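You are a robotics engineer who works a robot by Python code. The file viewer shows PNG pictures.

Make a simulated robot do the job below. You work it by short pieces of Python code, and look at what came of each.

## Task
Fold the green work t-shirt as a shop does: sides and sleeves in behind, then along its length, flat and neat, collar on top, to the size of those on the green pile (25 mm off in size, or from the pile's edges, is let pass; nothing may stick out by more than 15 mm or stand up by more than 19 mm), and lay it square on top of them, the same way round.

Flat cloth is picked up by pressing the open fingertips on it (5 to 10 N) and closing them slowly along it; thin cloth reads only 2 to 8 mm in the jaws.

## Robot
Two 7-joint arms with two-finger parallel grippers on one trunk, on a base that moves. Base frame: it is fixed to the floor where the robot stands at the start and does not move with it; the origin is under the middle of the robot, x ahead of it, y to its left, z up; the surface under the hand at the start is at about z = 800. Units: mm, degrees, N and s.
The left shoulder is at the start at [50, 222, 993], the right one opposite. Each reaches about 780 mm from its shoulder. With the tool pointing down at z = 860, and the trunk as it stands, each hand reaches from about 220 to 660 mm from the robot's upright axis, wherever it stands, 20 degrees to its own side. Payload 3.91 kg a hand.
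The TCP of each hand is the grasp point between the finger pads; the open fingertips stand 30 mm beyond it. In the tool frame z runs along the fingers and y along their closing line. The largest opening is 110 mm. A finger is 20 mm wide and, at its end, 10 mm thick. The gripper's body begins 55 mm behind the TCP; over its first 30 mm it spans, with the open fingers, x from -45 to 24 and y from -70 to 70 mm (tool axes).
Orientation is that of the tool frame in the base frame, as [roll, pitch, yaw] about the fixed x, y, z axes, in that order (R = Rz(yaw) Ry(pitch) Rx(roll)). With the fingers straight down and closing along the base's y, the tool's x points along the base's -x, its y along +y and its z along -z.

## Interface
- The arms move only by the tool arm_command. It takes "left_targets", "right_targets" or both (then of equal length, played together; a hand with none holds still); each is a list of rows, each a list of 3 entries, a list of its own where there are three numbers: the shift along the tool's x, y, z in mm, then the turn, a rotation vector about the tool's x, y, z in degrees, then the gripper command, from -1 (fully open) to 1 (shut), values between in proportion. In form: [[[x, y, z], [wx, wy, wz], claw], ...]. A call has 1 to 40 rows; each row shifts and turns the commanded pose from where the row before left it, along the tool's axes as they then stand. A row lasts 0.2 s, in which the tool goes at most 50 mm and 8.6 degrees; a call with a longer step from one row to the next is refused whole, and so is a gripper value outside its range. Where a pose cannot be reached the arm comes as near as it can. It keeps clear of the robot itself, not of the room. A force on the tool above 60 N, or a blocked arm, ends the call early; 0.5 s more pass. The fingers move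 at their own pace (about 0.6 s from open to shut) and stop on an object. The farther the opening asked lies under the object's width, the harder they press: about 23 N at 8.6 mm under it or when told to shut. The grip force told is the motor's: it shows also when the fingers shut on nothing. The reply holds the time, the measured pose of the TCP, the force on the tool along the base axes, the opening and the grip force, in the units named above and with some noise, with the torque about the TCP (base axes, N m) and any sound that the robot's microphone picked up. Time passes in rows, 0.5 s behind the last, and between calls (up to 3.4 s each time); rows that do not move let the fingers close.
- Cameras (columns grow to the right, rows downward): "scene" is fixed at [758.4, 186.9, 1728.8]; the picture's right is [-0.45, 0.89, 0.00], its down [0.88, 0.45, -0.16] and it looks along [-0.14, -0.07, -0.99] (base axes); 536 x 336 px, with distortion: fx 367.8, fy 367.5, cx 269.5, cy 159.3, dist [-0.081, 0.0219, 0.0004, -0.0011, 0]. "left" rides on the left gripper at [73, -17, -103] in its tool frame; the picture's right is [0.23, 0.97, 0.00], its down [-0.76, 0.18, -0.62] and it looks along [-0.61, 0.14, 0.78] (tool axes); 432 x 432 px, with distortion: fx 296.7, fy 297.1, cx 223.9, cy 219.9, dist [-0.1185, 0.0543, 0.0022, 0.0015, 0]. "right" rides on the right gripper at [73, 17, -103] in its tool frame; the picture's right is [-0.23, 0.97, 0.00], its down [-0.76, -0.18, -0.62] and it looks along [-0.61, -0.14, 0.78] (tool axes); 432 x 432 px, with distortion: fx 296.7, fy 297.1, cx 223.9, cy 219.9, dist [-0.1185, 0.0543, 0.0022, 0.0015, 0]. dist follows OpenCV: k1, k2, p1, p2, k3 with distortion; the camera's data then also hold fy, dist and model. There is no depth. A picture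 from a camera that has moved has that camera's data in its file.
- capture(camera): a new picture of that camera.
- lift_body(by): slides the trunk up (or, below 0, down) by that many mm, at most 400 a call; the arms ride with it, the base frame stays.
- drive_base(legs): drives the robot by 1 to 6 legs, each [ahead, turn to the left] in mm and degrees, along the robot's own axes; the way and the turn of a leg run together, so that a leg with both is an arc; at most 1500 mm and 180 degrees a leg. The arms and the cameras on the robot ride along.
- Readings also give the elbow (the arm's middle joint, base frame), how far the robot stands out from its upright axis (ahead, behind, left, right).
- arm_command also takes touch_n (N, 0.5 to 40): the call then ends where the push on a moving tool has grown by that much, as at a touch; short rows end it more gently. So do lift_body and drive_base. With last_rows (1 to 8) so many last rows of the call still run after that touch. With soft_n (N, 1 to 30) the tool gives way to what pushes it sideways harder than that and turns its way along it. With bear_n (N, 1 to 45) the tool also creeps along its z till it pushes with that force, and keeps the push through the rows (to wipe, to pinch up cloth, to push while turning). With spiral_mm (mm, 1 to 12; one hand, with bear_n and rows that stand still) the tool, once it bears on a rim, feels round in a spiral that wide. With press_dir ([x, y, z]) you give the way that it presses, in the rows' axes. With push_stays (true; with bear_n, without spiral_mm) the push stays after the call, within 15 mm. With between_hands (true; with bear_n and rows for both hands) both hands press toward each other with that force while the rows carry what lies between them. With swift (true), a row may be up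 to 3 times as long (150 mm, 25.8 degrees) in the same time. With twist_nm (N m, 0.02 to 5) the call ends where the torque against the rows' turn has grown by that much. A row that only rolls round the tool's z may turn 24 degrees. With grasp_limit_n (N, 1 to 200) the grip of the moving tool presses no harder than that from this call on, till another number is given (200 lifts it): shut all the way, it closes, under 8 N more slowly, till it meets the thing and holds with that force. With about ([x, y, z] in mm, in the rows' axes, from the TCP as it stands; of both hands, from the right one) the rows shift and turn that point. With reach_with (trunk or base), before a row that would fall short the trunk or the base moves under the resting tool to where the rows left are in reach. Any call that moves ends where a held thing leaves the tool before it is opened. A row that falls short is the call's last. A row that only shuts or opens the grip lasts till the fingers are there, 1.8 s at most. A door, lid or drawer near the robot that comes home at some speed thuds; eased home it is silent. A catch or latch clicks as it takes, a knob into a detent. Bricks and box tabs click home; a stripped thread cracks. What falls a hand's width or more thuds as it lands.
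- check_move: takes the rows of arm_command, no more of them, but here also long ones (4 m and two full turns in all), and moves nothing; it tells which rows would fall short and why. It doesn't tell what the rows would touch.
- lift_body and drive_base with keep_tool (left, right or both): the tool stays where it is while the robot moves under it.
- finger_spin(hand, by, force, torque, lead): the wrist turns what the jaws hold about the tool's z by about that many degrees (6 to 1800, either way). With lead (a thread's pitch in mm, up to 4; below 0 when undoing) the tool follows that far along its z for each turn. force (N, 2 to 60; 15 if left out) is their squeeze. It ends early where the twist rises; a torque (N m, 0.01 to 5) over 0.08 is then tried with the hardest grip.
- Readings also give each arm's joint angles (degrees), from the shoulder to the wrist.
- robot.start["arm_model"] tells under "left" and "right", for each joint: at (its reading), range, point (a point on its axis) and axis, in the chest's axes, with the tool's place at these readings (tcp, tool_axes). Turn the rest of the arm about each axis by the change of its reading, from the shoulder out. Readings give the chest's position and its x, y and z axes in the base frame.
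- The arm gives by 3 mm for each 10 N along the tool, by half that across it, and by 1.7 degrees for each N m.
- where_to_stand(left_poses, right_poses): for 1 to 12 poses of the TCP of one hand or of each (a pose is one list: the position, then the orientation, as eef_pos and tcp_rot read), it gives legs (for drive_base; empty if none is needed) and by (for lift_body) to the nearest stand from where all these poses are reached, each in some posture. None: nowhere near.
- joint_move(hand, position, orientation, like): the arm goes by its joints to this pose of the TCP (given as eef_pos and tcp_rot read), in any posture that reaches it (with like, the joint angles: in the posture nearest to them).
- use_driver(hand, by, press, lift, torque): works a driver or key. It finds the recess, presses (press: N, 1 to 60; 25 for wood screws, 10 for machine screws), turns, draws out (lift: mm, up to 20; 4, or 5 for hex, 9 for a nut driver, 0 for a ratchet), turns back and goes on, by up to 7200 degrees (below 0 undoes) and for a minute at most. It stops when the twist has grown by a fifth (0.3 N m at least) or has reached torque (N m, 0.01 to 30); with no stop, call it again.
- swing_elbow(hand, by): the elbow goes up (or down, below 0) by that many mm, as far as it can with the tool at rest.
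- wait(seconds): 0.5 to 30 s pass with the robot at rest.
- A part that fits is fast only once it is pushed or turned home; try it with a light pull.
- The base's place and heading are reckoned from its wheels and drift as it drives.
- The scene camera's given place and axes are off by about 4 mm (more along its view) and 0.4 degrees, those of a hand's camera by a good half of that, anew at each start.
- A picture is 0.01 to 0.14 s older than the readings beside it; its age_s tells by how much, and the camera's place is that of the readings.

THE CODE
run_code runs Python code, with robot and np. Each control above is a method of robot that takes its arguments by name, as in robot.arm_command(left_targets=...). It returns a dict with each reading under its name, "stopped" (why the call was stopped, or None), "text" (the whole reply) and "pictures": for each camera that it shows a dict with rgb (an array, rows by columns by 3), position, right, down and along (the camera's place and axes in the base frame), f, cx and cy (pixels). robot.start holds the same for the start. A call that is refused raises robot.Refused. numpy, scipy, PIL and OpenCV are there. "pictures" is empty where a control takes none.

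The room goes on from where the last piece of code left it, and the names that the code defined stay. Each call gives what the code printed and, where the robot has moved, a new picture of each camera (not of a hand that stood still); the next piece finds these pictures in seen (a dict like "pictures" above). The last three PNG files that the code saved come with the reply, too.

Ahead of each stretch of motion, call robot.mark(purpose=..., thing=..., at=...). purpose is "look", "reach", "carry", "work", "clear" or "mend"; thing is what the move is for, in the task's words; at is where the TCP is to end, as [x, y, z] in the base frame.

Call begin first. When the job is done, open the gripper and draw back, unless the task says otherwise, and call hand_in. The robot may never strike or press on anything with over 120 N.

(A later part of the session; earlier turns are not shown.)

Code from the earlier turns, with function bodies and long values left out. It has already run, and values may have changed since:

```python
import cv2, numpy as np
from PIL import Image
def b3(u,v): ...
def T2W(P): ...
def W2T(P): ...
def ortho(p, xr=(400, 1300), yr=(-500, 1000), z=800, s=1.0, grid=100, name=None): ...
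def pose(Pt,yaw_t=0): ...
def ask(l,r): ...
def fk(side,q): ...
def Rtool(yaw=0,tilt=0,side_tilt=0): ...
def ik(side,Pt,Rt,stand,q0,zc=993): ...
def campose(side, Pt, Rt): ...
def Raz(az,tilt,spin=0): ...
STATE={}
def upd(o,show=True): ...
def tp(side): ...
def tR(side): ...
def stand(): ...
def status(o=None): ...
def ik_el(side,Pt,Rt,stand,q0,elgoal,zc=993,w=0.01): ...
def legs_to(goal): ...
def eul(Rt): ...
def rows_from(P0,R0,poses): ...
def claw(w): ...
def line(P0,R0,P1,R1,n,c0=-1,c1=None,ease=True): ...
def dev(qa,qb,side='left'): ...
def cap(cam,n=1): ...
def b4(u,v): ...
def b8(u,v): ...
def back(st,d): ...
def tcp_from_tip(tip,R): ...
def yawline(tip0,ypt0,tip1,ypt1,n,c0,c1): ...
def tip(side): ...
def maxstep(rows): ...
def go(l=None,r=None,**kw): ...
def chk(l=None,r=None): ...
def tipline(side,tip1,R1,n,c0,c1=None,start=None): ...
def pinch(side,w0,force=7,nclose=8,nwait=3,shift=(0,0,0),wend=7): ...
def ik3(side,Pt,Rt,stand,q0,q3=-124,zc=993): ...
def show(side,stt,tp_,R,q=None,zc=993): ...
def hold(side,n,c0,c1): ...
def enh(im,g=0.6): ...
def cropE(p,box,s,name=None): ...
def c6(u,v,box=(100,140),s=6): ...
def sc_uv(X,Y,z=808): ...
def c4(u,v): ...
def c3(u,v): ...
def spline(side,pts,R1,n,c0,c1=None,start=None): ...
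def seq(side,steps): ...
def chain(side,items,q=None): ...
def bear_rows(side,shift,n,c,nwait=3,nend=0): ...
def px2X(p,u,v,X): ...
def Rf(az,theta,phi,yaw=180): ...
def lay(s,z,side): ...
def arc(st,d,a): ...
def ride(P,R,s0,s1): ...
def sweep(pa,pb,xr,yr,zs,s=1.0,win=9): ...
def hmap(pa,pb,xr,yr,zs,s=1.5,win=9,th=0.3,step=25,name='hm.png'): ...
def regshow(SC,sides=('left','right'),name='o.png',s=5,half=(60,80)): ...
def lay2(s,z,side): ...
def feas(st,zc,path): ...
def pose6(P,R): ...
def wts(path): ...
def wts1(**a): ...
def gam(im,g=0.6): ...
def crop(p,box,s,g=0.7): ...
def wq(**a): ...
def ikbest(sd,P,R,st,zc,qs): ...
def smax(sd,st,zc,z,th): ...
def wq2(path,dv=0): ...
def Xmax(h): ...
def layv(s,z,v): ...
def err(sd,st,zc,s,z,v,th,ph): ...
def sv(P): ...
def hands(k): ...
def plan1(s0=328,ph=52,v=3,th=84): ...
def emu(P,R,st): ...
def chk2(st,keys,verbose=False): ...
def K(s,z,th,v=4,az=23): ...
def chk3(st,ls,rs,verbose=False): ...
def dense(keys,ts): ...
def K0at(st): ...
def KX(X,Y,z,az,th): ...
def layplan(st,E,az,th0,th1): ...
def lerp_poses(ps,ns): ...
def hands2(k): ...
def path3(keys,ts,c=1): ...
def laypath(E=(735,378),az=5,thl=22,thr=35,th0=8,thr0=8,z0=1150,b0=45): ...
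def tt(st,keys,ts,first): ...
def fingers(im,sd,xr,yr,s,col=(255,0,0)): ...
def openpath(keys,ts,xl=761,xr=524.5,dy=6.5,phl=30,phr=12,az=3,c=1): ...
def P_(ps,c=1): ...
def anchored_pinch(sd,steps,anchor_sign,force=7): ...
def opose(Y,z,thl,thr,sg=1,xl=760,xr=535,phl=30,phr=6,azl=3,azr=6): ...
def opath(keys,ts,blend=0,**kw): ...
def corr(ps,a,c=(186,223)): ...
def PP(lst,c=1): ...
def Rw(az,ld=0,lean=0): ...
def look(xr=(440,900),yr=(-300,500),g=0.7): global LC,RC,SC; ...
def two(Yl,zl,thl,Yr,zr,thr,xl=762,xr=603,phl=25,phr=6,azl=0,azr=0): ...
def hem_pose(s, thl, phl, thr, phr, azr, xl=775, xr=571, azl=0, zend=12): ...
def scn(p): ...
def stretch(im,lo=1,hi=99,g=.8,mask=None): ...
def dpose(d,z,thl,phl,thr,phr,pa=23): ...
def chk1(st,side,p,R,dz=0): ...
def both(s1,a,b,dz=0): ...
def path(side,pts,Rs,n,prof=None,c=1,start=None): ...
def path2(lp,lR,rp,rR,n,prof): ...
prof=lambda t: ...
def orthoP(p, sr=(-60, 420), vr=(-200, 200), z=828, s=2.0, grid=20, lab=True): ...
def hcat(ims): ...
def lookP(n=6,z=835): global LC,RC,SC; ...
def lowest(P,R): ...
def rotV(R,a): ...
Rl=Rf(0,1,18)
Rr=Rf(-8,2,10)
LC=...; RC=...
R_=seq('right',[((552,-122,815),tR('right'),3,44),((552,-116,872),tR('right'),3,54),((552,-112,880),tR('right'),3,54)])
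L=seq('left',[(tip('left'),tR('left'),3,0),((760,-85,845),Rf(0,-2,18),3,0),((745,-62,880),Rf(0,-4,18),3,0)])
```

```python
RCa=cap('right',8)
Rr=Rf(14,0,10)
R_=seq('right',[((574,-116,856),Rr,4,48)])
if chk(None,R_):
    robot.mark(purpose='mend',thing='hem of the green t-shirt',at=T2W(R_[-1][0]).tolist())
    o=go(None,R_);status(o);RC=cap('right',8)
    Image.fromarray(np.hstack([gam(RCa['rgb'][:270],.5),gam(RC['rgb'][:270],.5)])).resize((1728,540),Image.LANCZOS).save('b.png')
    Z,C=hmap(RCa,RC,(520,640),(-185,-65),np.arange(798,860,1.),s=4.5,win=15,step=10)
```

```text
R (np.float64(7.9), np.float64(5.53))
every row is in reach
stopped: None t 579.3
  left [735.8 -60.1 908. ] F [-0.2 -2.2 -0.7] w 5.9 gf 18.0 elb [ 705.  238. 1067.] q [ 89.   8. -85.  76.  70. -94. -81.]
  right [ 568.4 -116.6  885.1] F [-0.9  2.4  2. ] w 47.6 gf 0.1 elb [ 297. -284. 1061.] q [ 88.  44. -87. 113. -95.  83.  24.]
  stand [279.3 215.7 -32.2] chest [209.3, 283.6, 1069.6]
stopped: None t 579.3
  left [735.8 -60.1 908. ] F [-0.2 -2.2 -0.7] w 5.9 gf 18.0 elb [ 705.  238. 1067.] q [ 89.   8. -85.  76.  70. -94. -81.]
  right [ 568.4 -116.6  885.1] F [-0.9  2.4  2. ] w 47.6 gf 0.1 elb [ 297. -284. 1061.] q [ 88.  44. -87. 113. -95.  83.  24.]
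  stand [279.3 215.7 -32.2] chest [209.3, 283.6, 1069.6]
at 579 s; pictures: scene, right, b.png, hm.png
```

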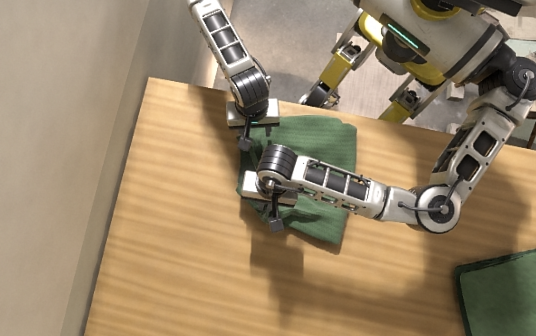

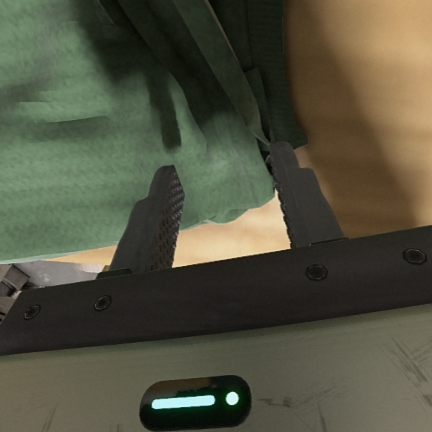

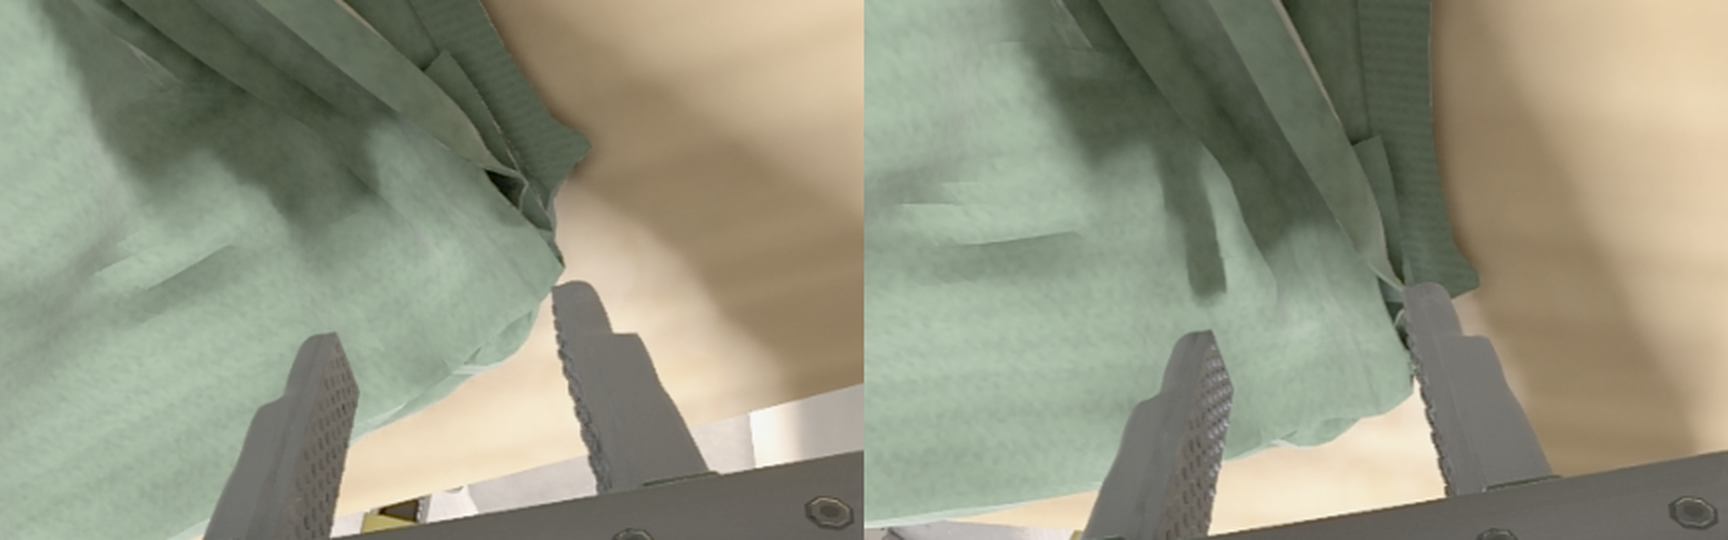

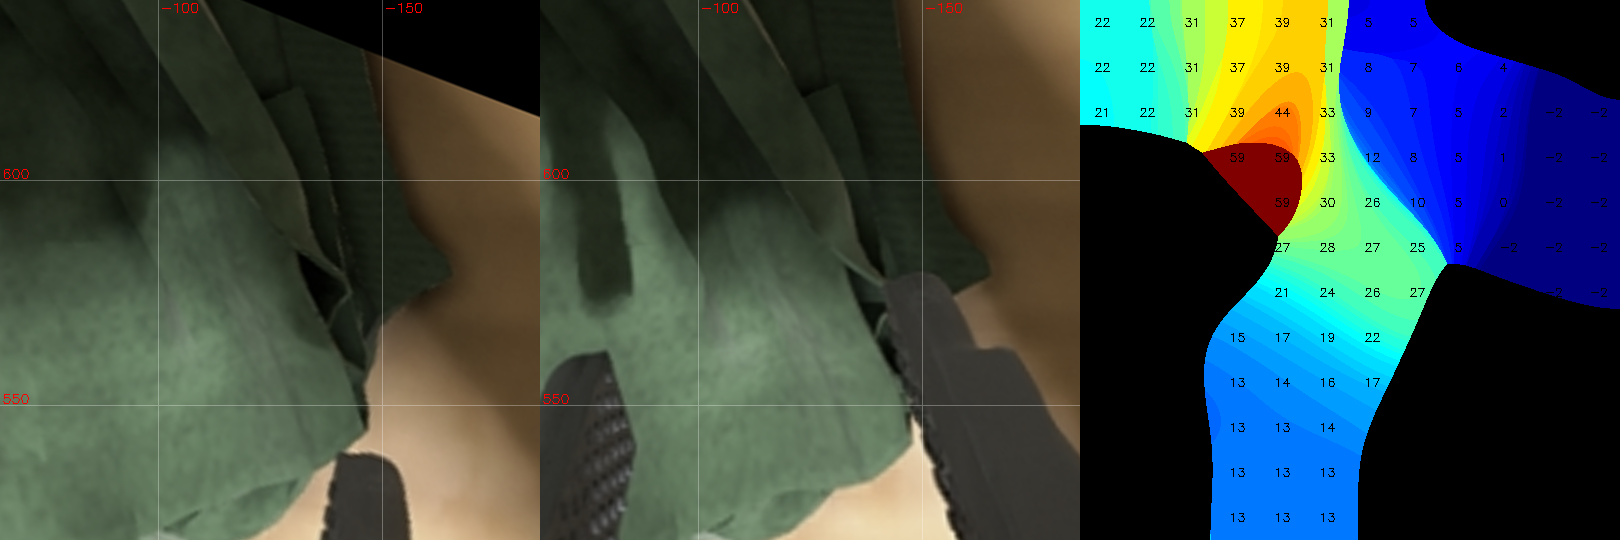

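```python
Rr=Rf(14,5,10)
R_=seq('right',[((576,-125,832),Rr,2,46),((576,-126,815),Rr,3,46),((573,-113,815.5),Rr,5,0),((573,-113,815.5),Rr,2,0)])
if chk(None,R_):
    robot.mark(purpose='mend',thing='hem of the green t-shirt',at=T2W(R_[-1][0]).tolist())
    o=go(None,R_);status(o)
    if STATE['right_width']<12:
        R_=seq('right',[((566,-92,842),Rf(10,3,10),2,0),((560,-68,870),Rf(8,2,12),2,0)]);o=go(None,R_);status(o)
    look((440,900),(-250,300))
```

```text
R (np.float64(13.4), np.float64(2.5))
every row is in reach
stopped: None t 581.9
  left [735.7 -60.  908. ] F [-0.1 -2.3 -0.7] w 5.9 gf 18.2 elb [ 705.  238. 1067.] q [ 89.   8. -85.  76.  70. -94. -81.]
  right [ 568.4 -117.2  846.1] F [-0.3  1.1  1. ] w 7.0 gf 17.9 elb [ 290. -285. 1039.] q [ 82.  45. -87. 111. -95.  78.  20.]
  stand [279.3 215.7 -32.2] chest [209.3, 283.6, 1069.6]
stopped: None t 581.9
  left [735.7 -60.  908. ] F [-0.1 -2.3 -0.7] w 5.9 gf 18.2 elb [ 705.  238. 1067.] q [ 89.   8. -85.  76.  70. -94. -81.]
  right [ 568.4 -117.2  846.1] F [-0.3  1.1  1. ] w 7.0 gf 17.9 elb [ 290. -285. 1039.] q [ 82.  45. -87. 111. -95.  78.  20.]
  stand [279.3 215.7 -32.2] chest [209.3, 283.6, 1069.6]
stopped: None t 583.2
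  left [735.7 -60.2 908.1] F [-0.5 -2.5 -0.9] w 5.9 gf 18.2 elb [ 705.  238. 1067.] q [ 89.   8. -85.  76.  70. -94. -81.]
  right [553.4 -70.  898.9] F [-1.7  1.2  0.7] w 6.6 gf 17.3 elb [ 307. -282. 1067.] q [ 89.  42. -86. 121. -95.  83.  40.]
  stand [279.3 215.7 -32.2] chest [209.4, 283.5, 1069.1]
stopped: None t 583.2
  left [735.7 -60.2 908.1] F [-0.5 -2.5 -0.9] w 5.9 gf 18.2 elb [ 705.  238. 1067.] q [ 89.   8. -85.  76.  70. -94. -81.]
  right [553.4 -70.  898.9] F [-1.7  1.2  0.7] w 6.6 gf 17.3 elb [ 307. -282. 1067.] q [ 89.  42. -86. 121. -95.  83.  40.]
  stand [279.3 215.7 -32.2] chest [209.4, 283.5, 1069.1]
at 584 s; pictures: scene, right, b.png, a.png
```

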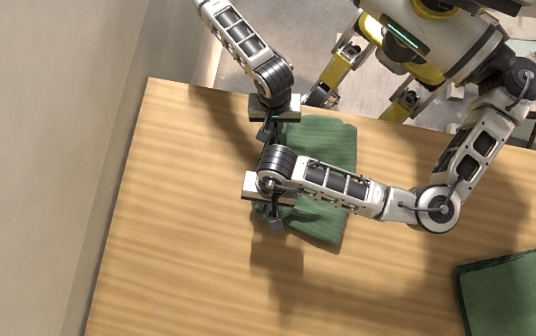

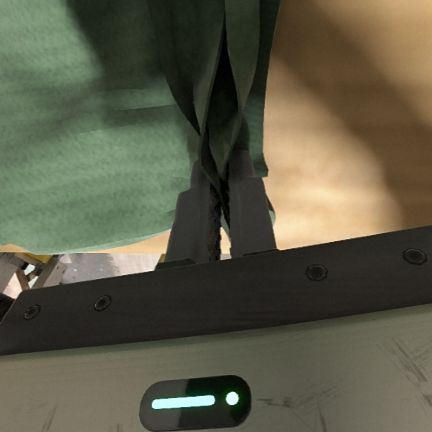

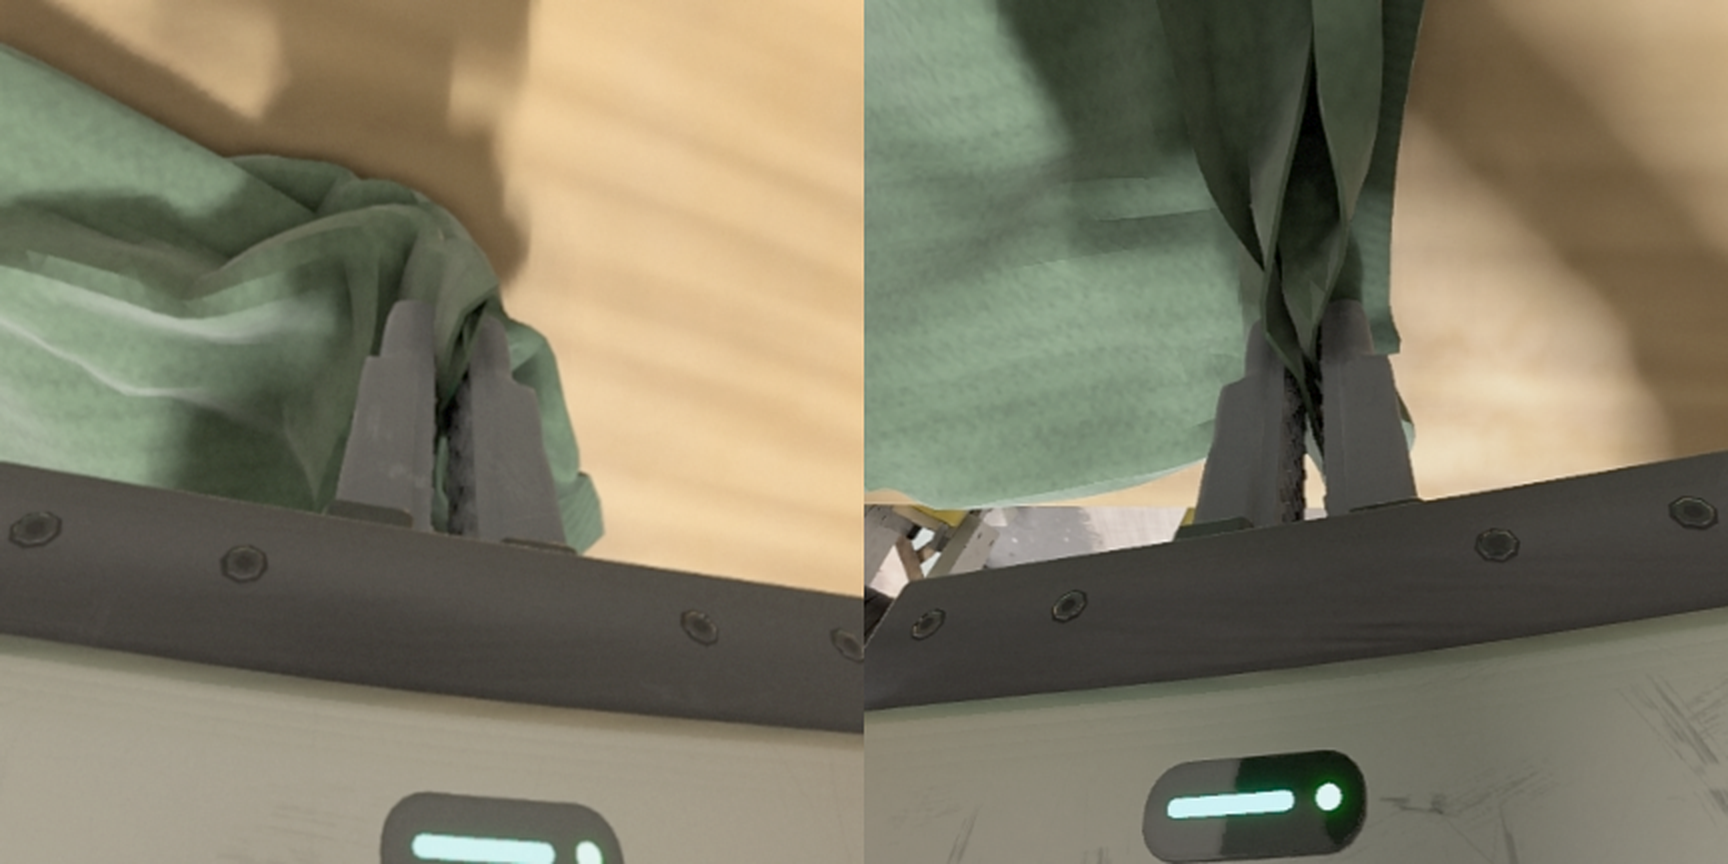

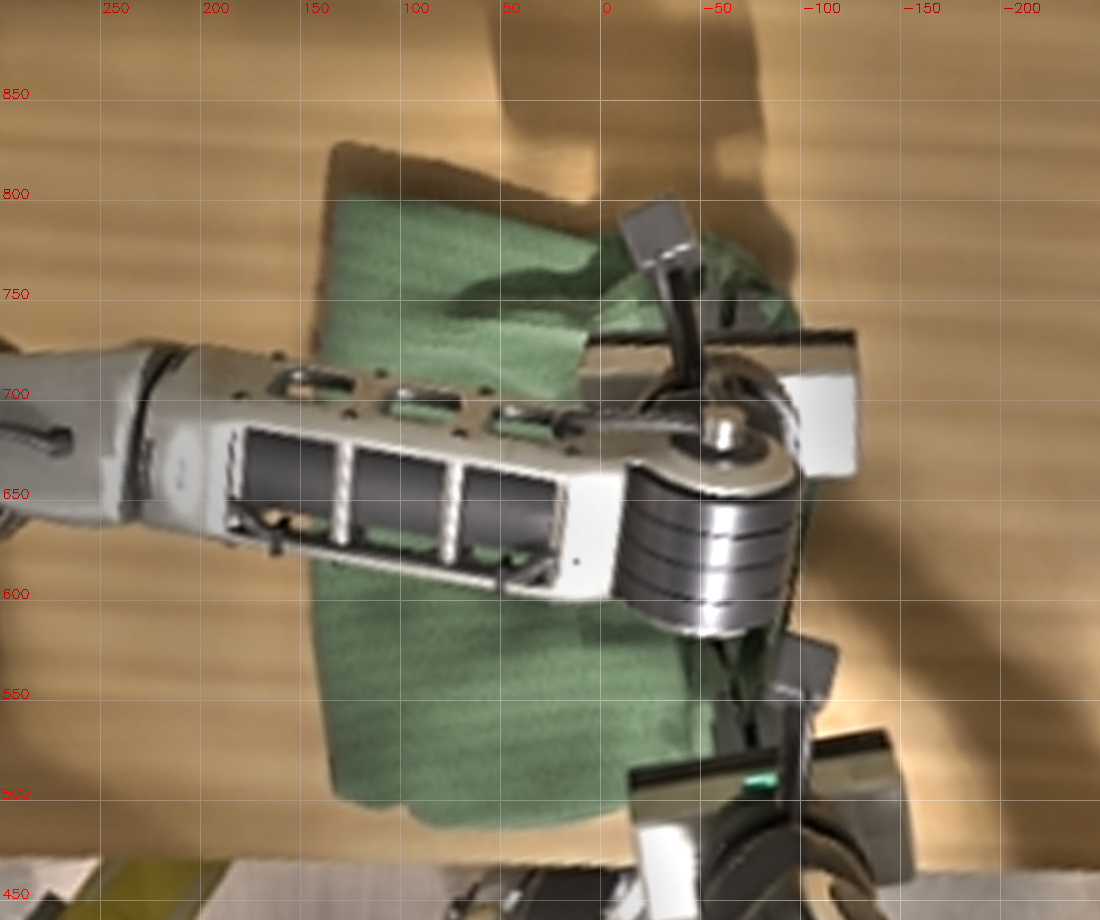

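```python
Rr=Rf(6,6,10)
R_=seq('right',[((567,-92,845),Rr,2,0),((574,-114,821),Rr,2,0),((574,-116,823),Rr,2,44),((575,-114,846),Rr,3,72)])
if chk(None,R_):
    robot.mark(purpose='mend',thing='collar of the green t-shirt',at=T2W(R_[-1][0]).tolist())
    o=go(None,R_);status(o);RC=cap('right',8)
    Image.fromarray(gam(RC['rgb'][:270],.5)).resize((1296,810),Image.LANCZOS).save('b.png')
    Image.fromarray(enh(ortho(RC,(500,660),(-200,-40),z=810,s=5,grid=20),.5)).save('a.png')
```

```text
R (np.float64(18.3), np.float64(2.39))
every row is in reach
stopped: None t 586.3
  left [735.6 -60.1 908. ] F [-0.5 -2.4 -1. ] w 5.9 gf 18.0 elb [ 705.  238. 1067.] q [ 89.   8. -85.  76.  70. -94. -81.]
  right [ 570.5 -118.1  875.8] F [-1.2  0.5 -0.4] w 72.2 gf 0.0 elb [ 290. -286. 1052.] q [ 85.  45. -86. 111. -92.  80.  28.]
  stand [279.3 215.7 -32.2] chest [209.4, 283.6, 1069.1]
stopped: None t 586.3
  left [735.6 -60.1 908. ] F [-0.5 -2.4 -1. ] w 5.9 gf 18.0 elb [ 705.  238. 1067.] q [ 89.   8. -85.  76.  70. -94. -81.]
  right [ 570.5 -118.1  875.8] F [-1.2  0.5 -0.4] w 72.2 gf 0.0 elb [ 290. -286. 1052.] q [ 85.  45. -86. 111. -92.  80.  28.]
  stand [279.3 215.7 -32.2] chest [209.4, 283.6, 1069.1]
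at 586 s; pictures: scene, right, b.png, a.png
```

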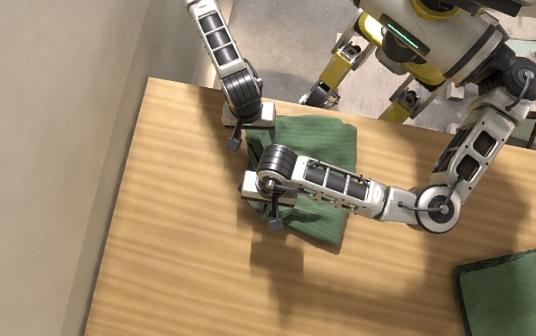

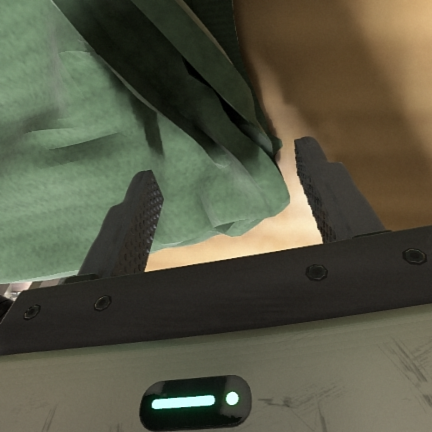

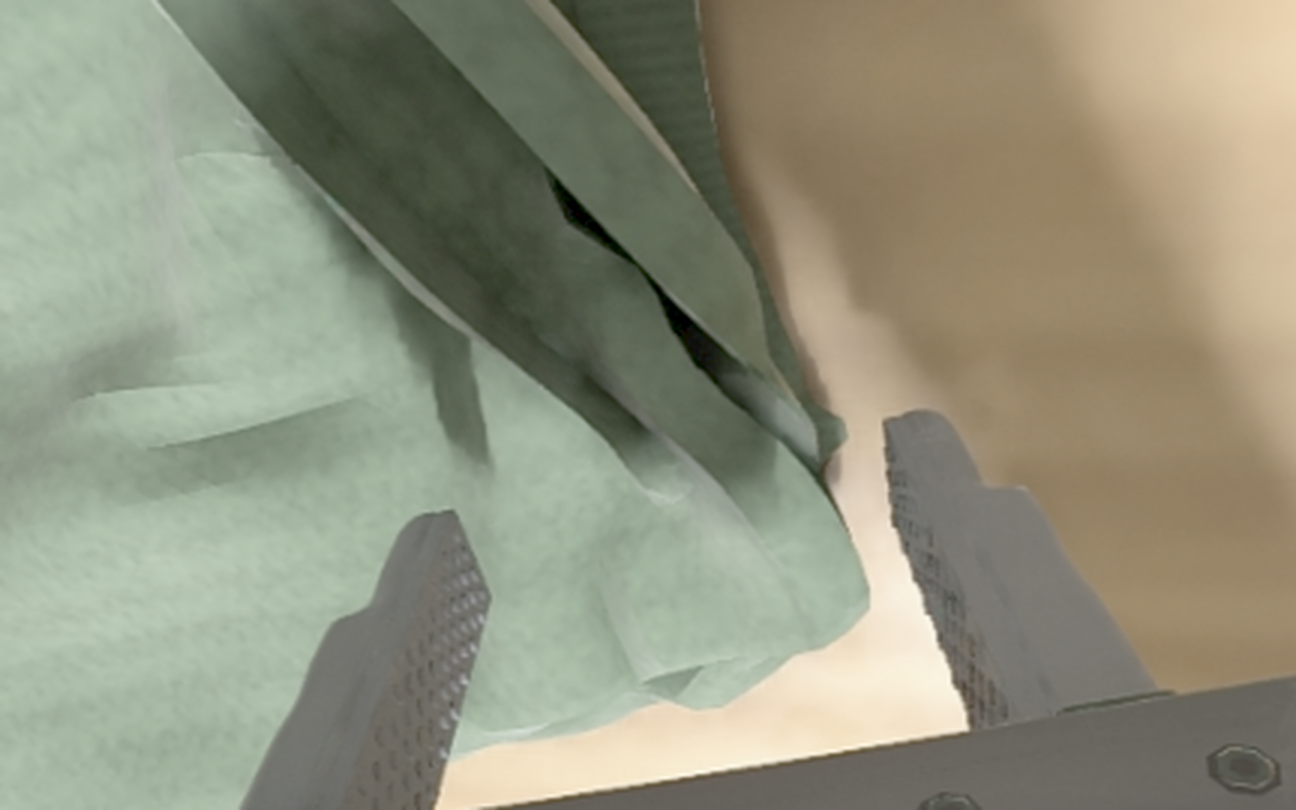

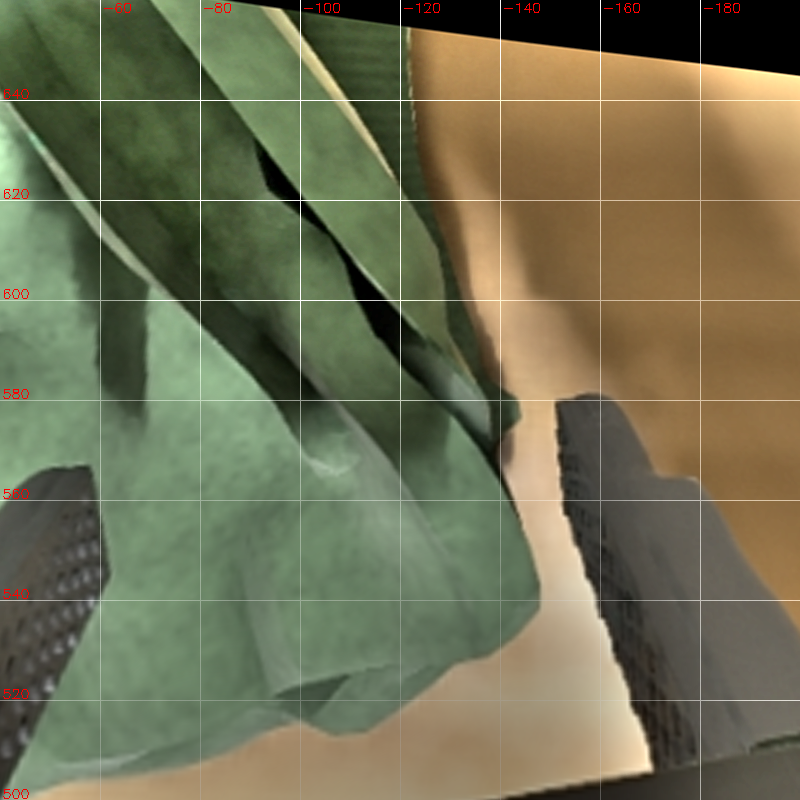

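```python
Rl=Rf(0,-2,16)
L=seq('left',[((756,-88,846),Rl,2,0),((765,-106,822),Rl,2,0),((765,-108,824),Rl,2,44),((768,-100,880),Rf(0,-6,12),3,50)])
Rr=Rw(-35,0,22)
R_=seq('right',[((580,-118,862),tR('right'),3,50),((632,-122,850),Rr,6,0)])
if chk(L,R_):
    robot.mark(purpose='mend',thing='collar of the green t-shirt',at=T2W(R_[-1][0]).tolist())
    o=go(L,R_);status(o);RC=cap('right',8);LC=cap('left',8)
    Image.fromarray(np.hstack([gam(LC['rgb'][:270],.6),gam(RC['rgb'][:270],.5)])).resize((1728,540),Image.LANCZOS).save('b.png')
    Image.fromarray(hcat([enh(ortho(LC,(640,820),(-200,-40),z=808,s=5,grid=20),.6),enh(ortho(RC,(540,720),(-200,-40),z=806,s=5,grid=20),.5)])).save('a.png')
```

```text
L (np.float64(22.2), np.float64(1.89))
R (np.float64(8.2), np.float64(6.99))
every row is in reach
stopped: None t 588.6
  left [762.4 -97.3 909.7] F [ 1.1 -0.8 -1.4] w 51.1 gf 0.0 elb [ 686.  207. 1065.] q [ 88.   2. -81.  56.  72. -90. -94.]
  right [ 621.2 -121.4  877.6] F [-0.4  0.1  1.6] w 0.0 gf 18.2 elb [ 308. -279. 1046.] q [  83.   41.  -86.  111. -108.   75.   74.]
  stand [279.3 215.7 -32.2] chest [209.3, 283.6, 1072.0]
stopped: None t 588.6
  left [762.4 -97.3 909.7] F [ 1.1 -0.8 -1.4] w 51.1 gf 0.0 elb [ 686.  207. 1065.] q [ 88.   2. -81.  56.  72. -90. -94.]
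  right [ 621.2 -121.4  877.6] F [-0.4  0.1  1.6] w 0.0 gf 18.2 elb [ 308. -279. 1046.] q [  83.   41.  -86.  111. -108.   75.   74.]
  stand [279.3 215.7 -32.2] chest [209.3, 283.6, 1072.0]
at 589 s; pictures: scene, right, left, b.png, a.png
```

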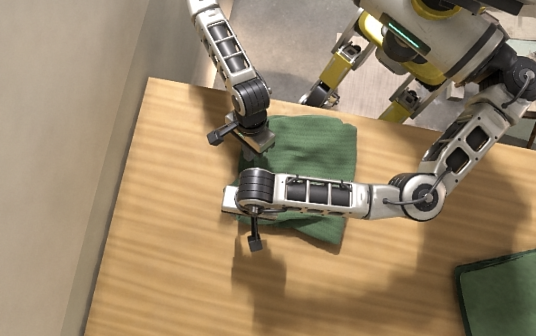

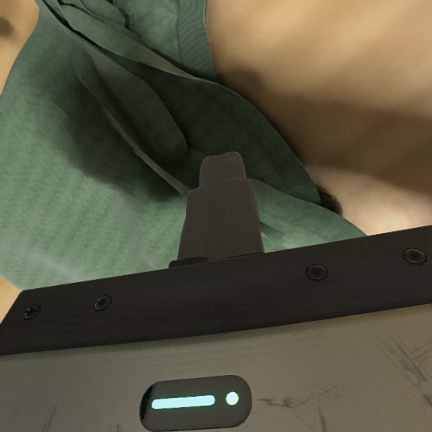

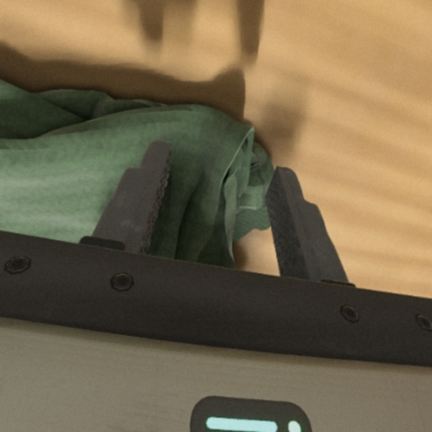

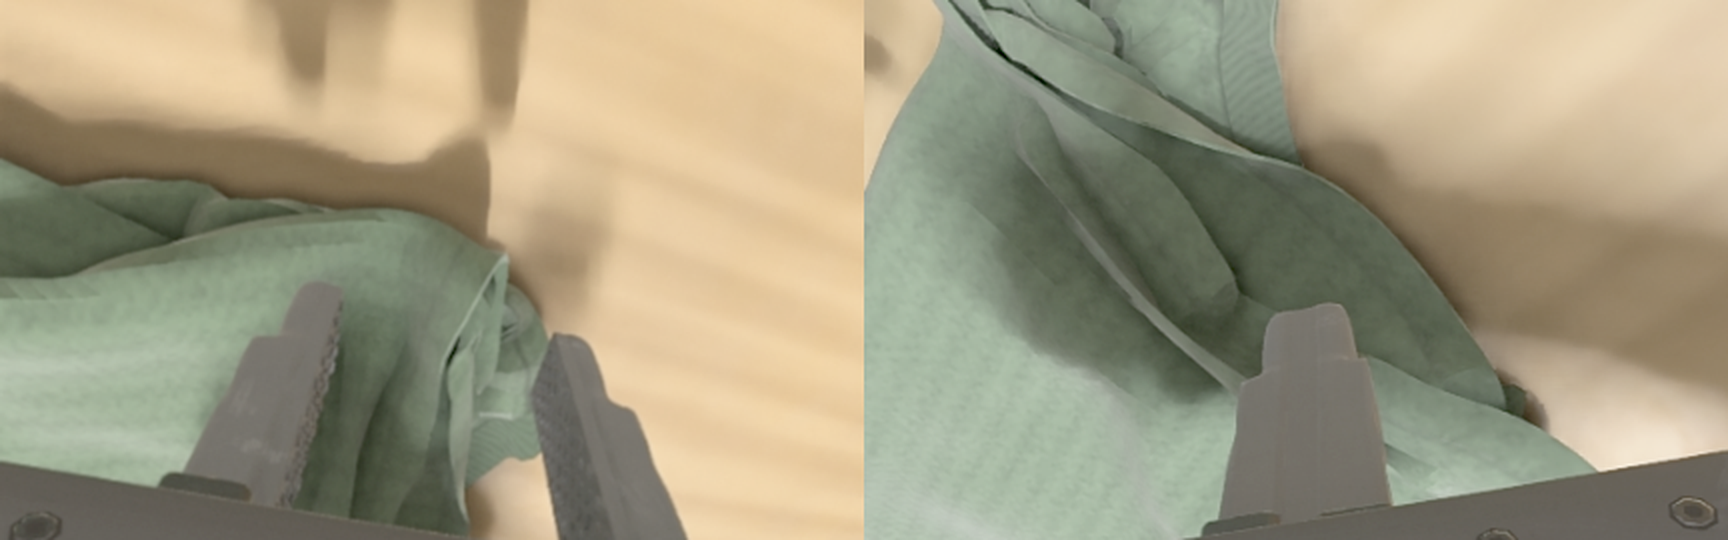

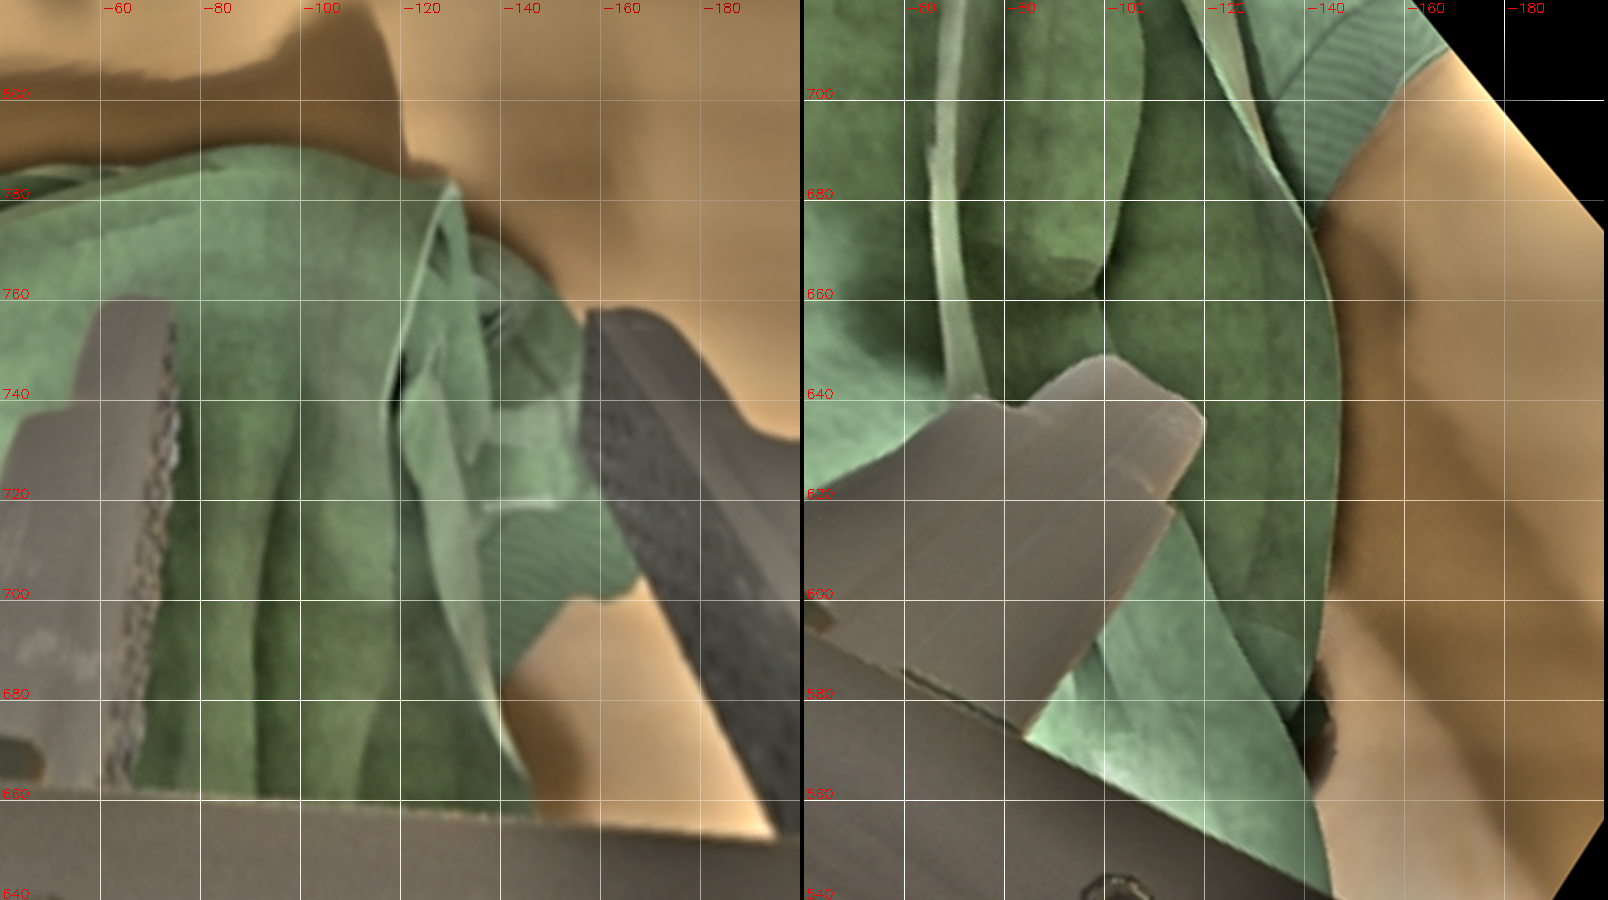

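```python
LCa=LC
Rl=Rf(0,0,14)
L=seq('left',[((769,-121,858),Rl,3,38)])
if chk(L,None):
    robot.mark(purpose='mend',thing='hem of the green t-shirt',at=T2W(L[-1][0]).tolist())
    o=go(L,None);status(o);LC=cap('left',8)
    Image.fromarray(np.hstack([gam(LCa['rgb'][:270],.6),gam(LC['rgb'][:270],.6)])).resize((1728,540),Image.LANCZOS).save('b.png')
    Z,C=hmap(LCa,LC,(690,810),(-180,-60),np.arange(798,865,1.),s=4.5,win=13,step=10)
```

```text
L (np.float64(11.0), np.float64(2.17))
every row is in reach
stopped: None t 589.6
  left [ 761.1 -120.4  886.2] F [ 1.  -0.1 -0.2] w 38.2 gf 0.0 elb [ 646.  160. 1063.] q [  88.  -10.  -84.   38.   70.  -90. -100.]
  right [ 621.2 -121.5  877.8] F [-0.4  0.6  1.6] w 0.0 gf 17.9 elb [ 308. -279. 1046.] q [  83.   41.  -86.  111. -108.   75.   74.]
  stand [279.3 215.7 -32.2] chest [209.3, 283.6, 1072.1]
stopped: None t 589.6
  left [ 761.1 -120.4  886.2] F [ 1.  -0.1 -0.2] w 38.2 gf 0.0 elb [ 646.  160. 1063.] q [  88.  -10.  -84.   38.   70.  -90. -100.]
  right [ 621.2 -121.5  877.8] F [-0.4  0.6  1.6] w 0.0 gf 17.9 elb [ 308. -279. 1046.] q [  83.   41.  -86.  111. -108.   75.   74.]
  stand [279.3 215.7 -32.2] chest [209.3, 283.6, 1072.1]
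at 590 s; pictures: scene, left, b.png, hm.png
```

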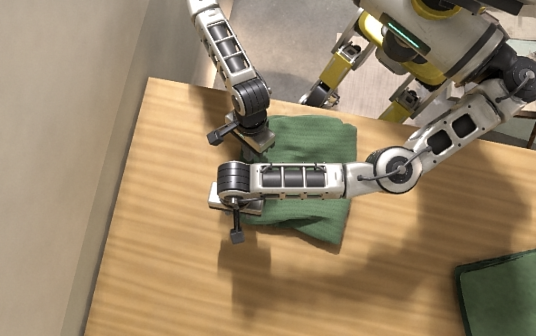

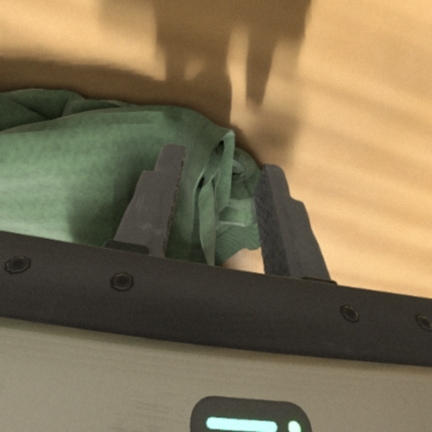

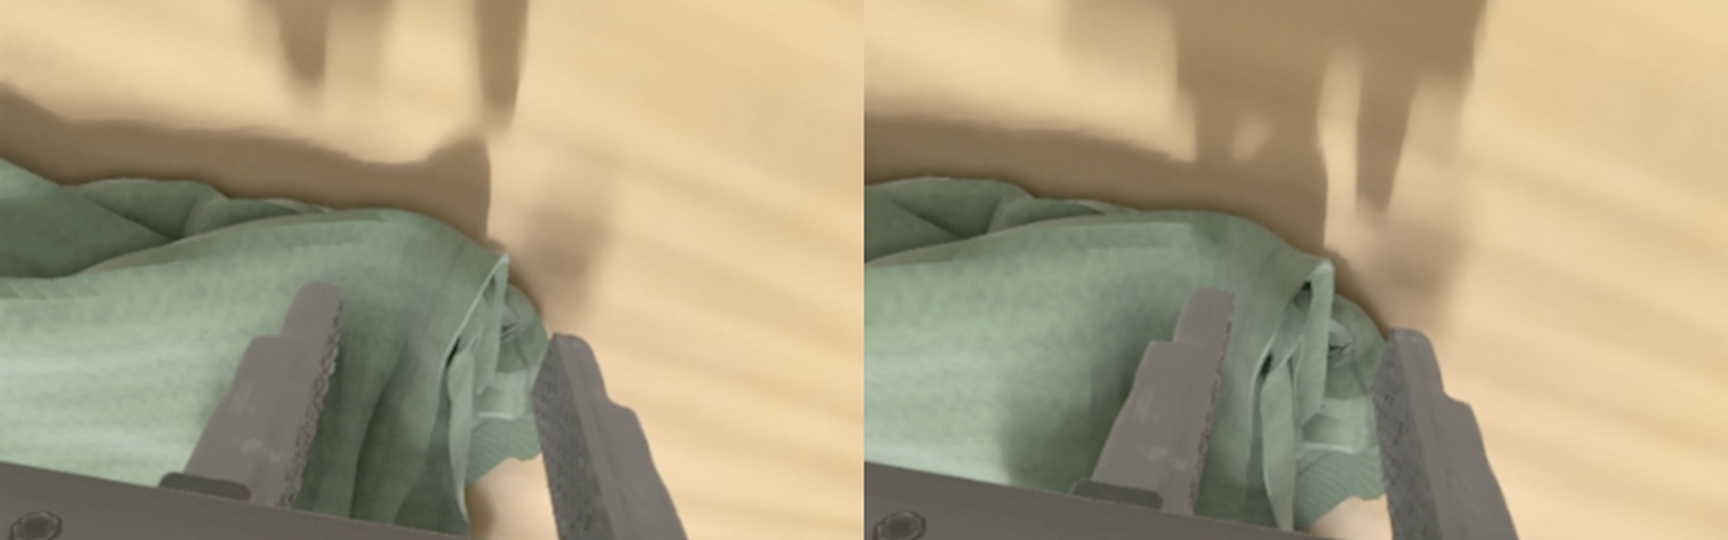

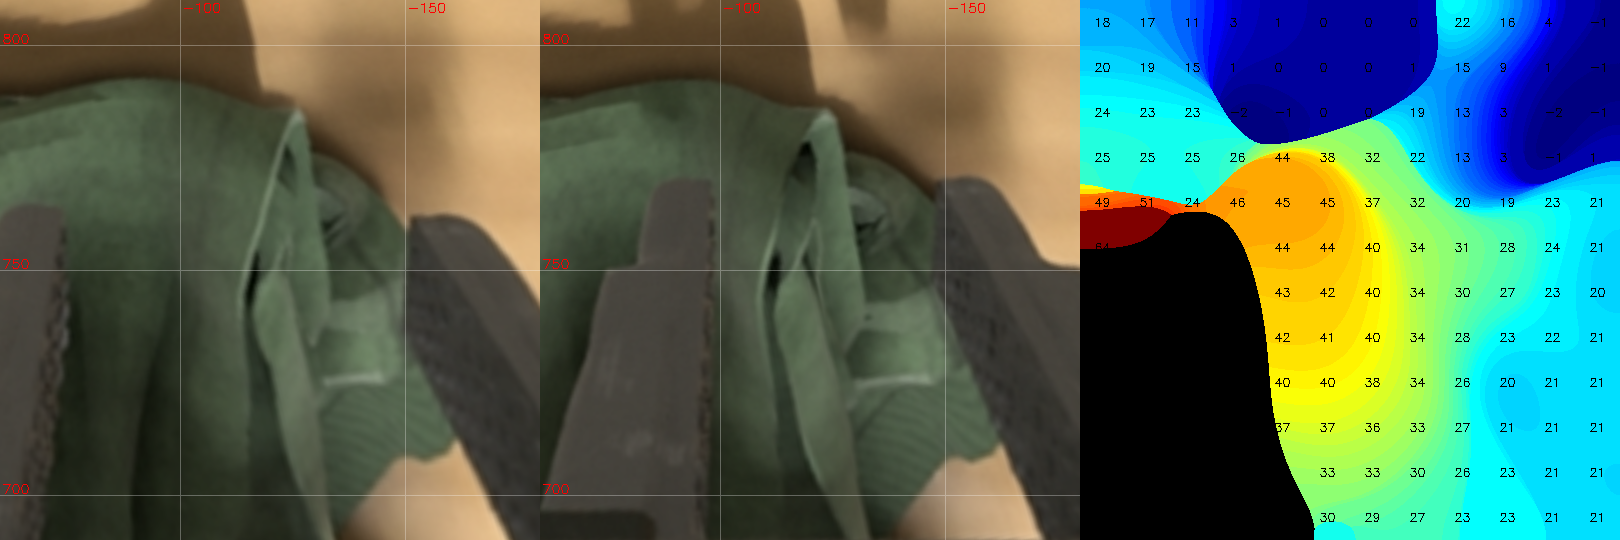

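```python
L=seq('left',[((771,-115,833),Rl,3,38)])
L+=[(L[-1][0],L[-1][1],1)]*2
L2=None
robot.mark(purpose='mend',thing='hem of the green t-shirt',at=T2W(L[-1][0]).tolist())
o=go(L,None);status(o)
if 1<STATE['left_width']<10:
    L=seq('left',[((764,-84,862),Rf(0,-2,14),2,0),((752,-40,904),Rf(0,-5,14),3,0)]);o=go(L,None);status(o)
look((440,900),(-250,300))
```

```text
stopped: None t 591.3
  left [ 764.4 -115.2  862.4] F [ 1.  -1.4 -0.3] w 4.3 gf 22.7 elb [ 651.  166. 1049.] q [ 85.  -9. -85.  40.  68. -88. -99.]
  right [ 621.1 -121.5  877.8] F [-0.5  0.6  1.7] w 0.0 gf 18.2 elb [ 308. -279. 1046.] q [  83.   41.  -85.  111. -108.   75.   74.]
  stand [279.3 215.7 -32.2] chest [209.3, 283.6, 1072.1]
stopped: None t 591.3
  left [ 764.4 -115.2  862.4] F [ 1.  -1.4 -0.3] w 4.3 gf 22.7 elb [ 651.  166. 1049.] q [ 85.  -9. -85.  40.  68. -88. -99.]
  right [ 621.1 -121.5  877.8] F [-0.5  0.6  1.7] w 0.0 gf 18.2 elb [ 308. -279. 1046.] q [  83.   41.  -85.  111. -108.   75.   74.]
  stand [279.3 215.7 -32.2] chest [209.3, 283.6, 1072.1]
stopped: None t 592.8
  left [744.9 -37.6 933.6] F [ 2.2 -0.5 -2.2] w 4.3 gf 22.6 elb [ 717.  263. 1075.] q [ 90.  14. -82.  79.  74. -95. -84.]
  right [ 621.  -121.6  877.6] F [-1.3  0.5  1.2] w 0.0 gf 18.8 elb [ 308. -279. 1045.] q [  84.   41.  -85.  111. -108.   75.   74.]
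  stand [279.3 215.7 -32.2] chest [209.4, 283.5, 1070.2]
stopped: None t 592.8
  left [744.9 -37.6 933.6] F [ 2.2 -0.5 -2.2] w 4.3 gf 22.6 elb [ 717.  263. 1075.] q [ 90.  14. -82.  79.  74. -95. -84.]
  right [ 621.  -121.6  877.6] F [-1.3  0.5  1.2] w 0.0 gf 18.8 elb [ 308. -279. 1045.] q [  84.   41.  -85.  111. -108.   75.   74.]
  stand [279.3 215.7 -32.2] chest [209.4, 283.5, 1070.2]
at 593 s; pictures: scene, left, b.png, a.png
```

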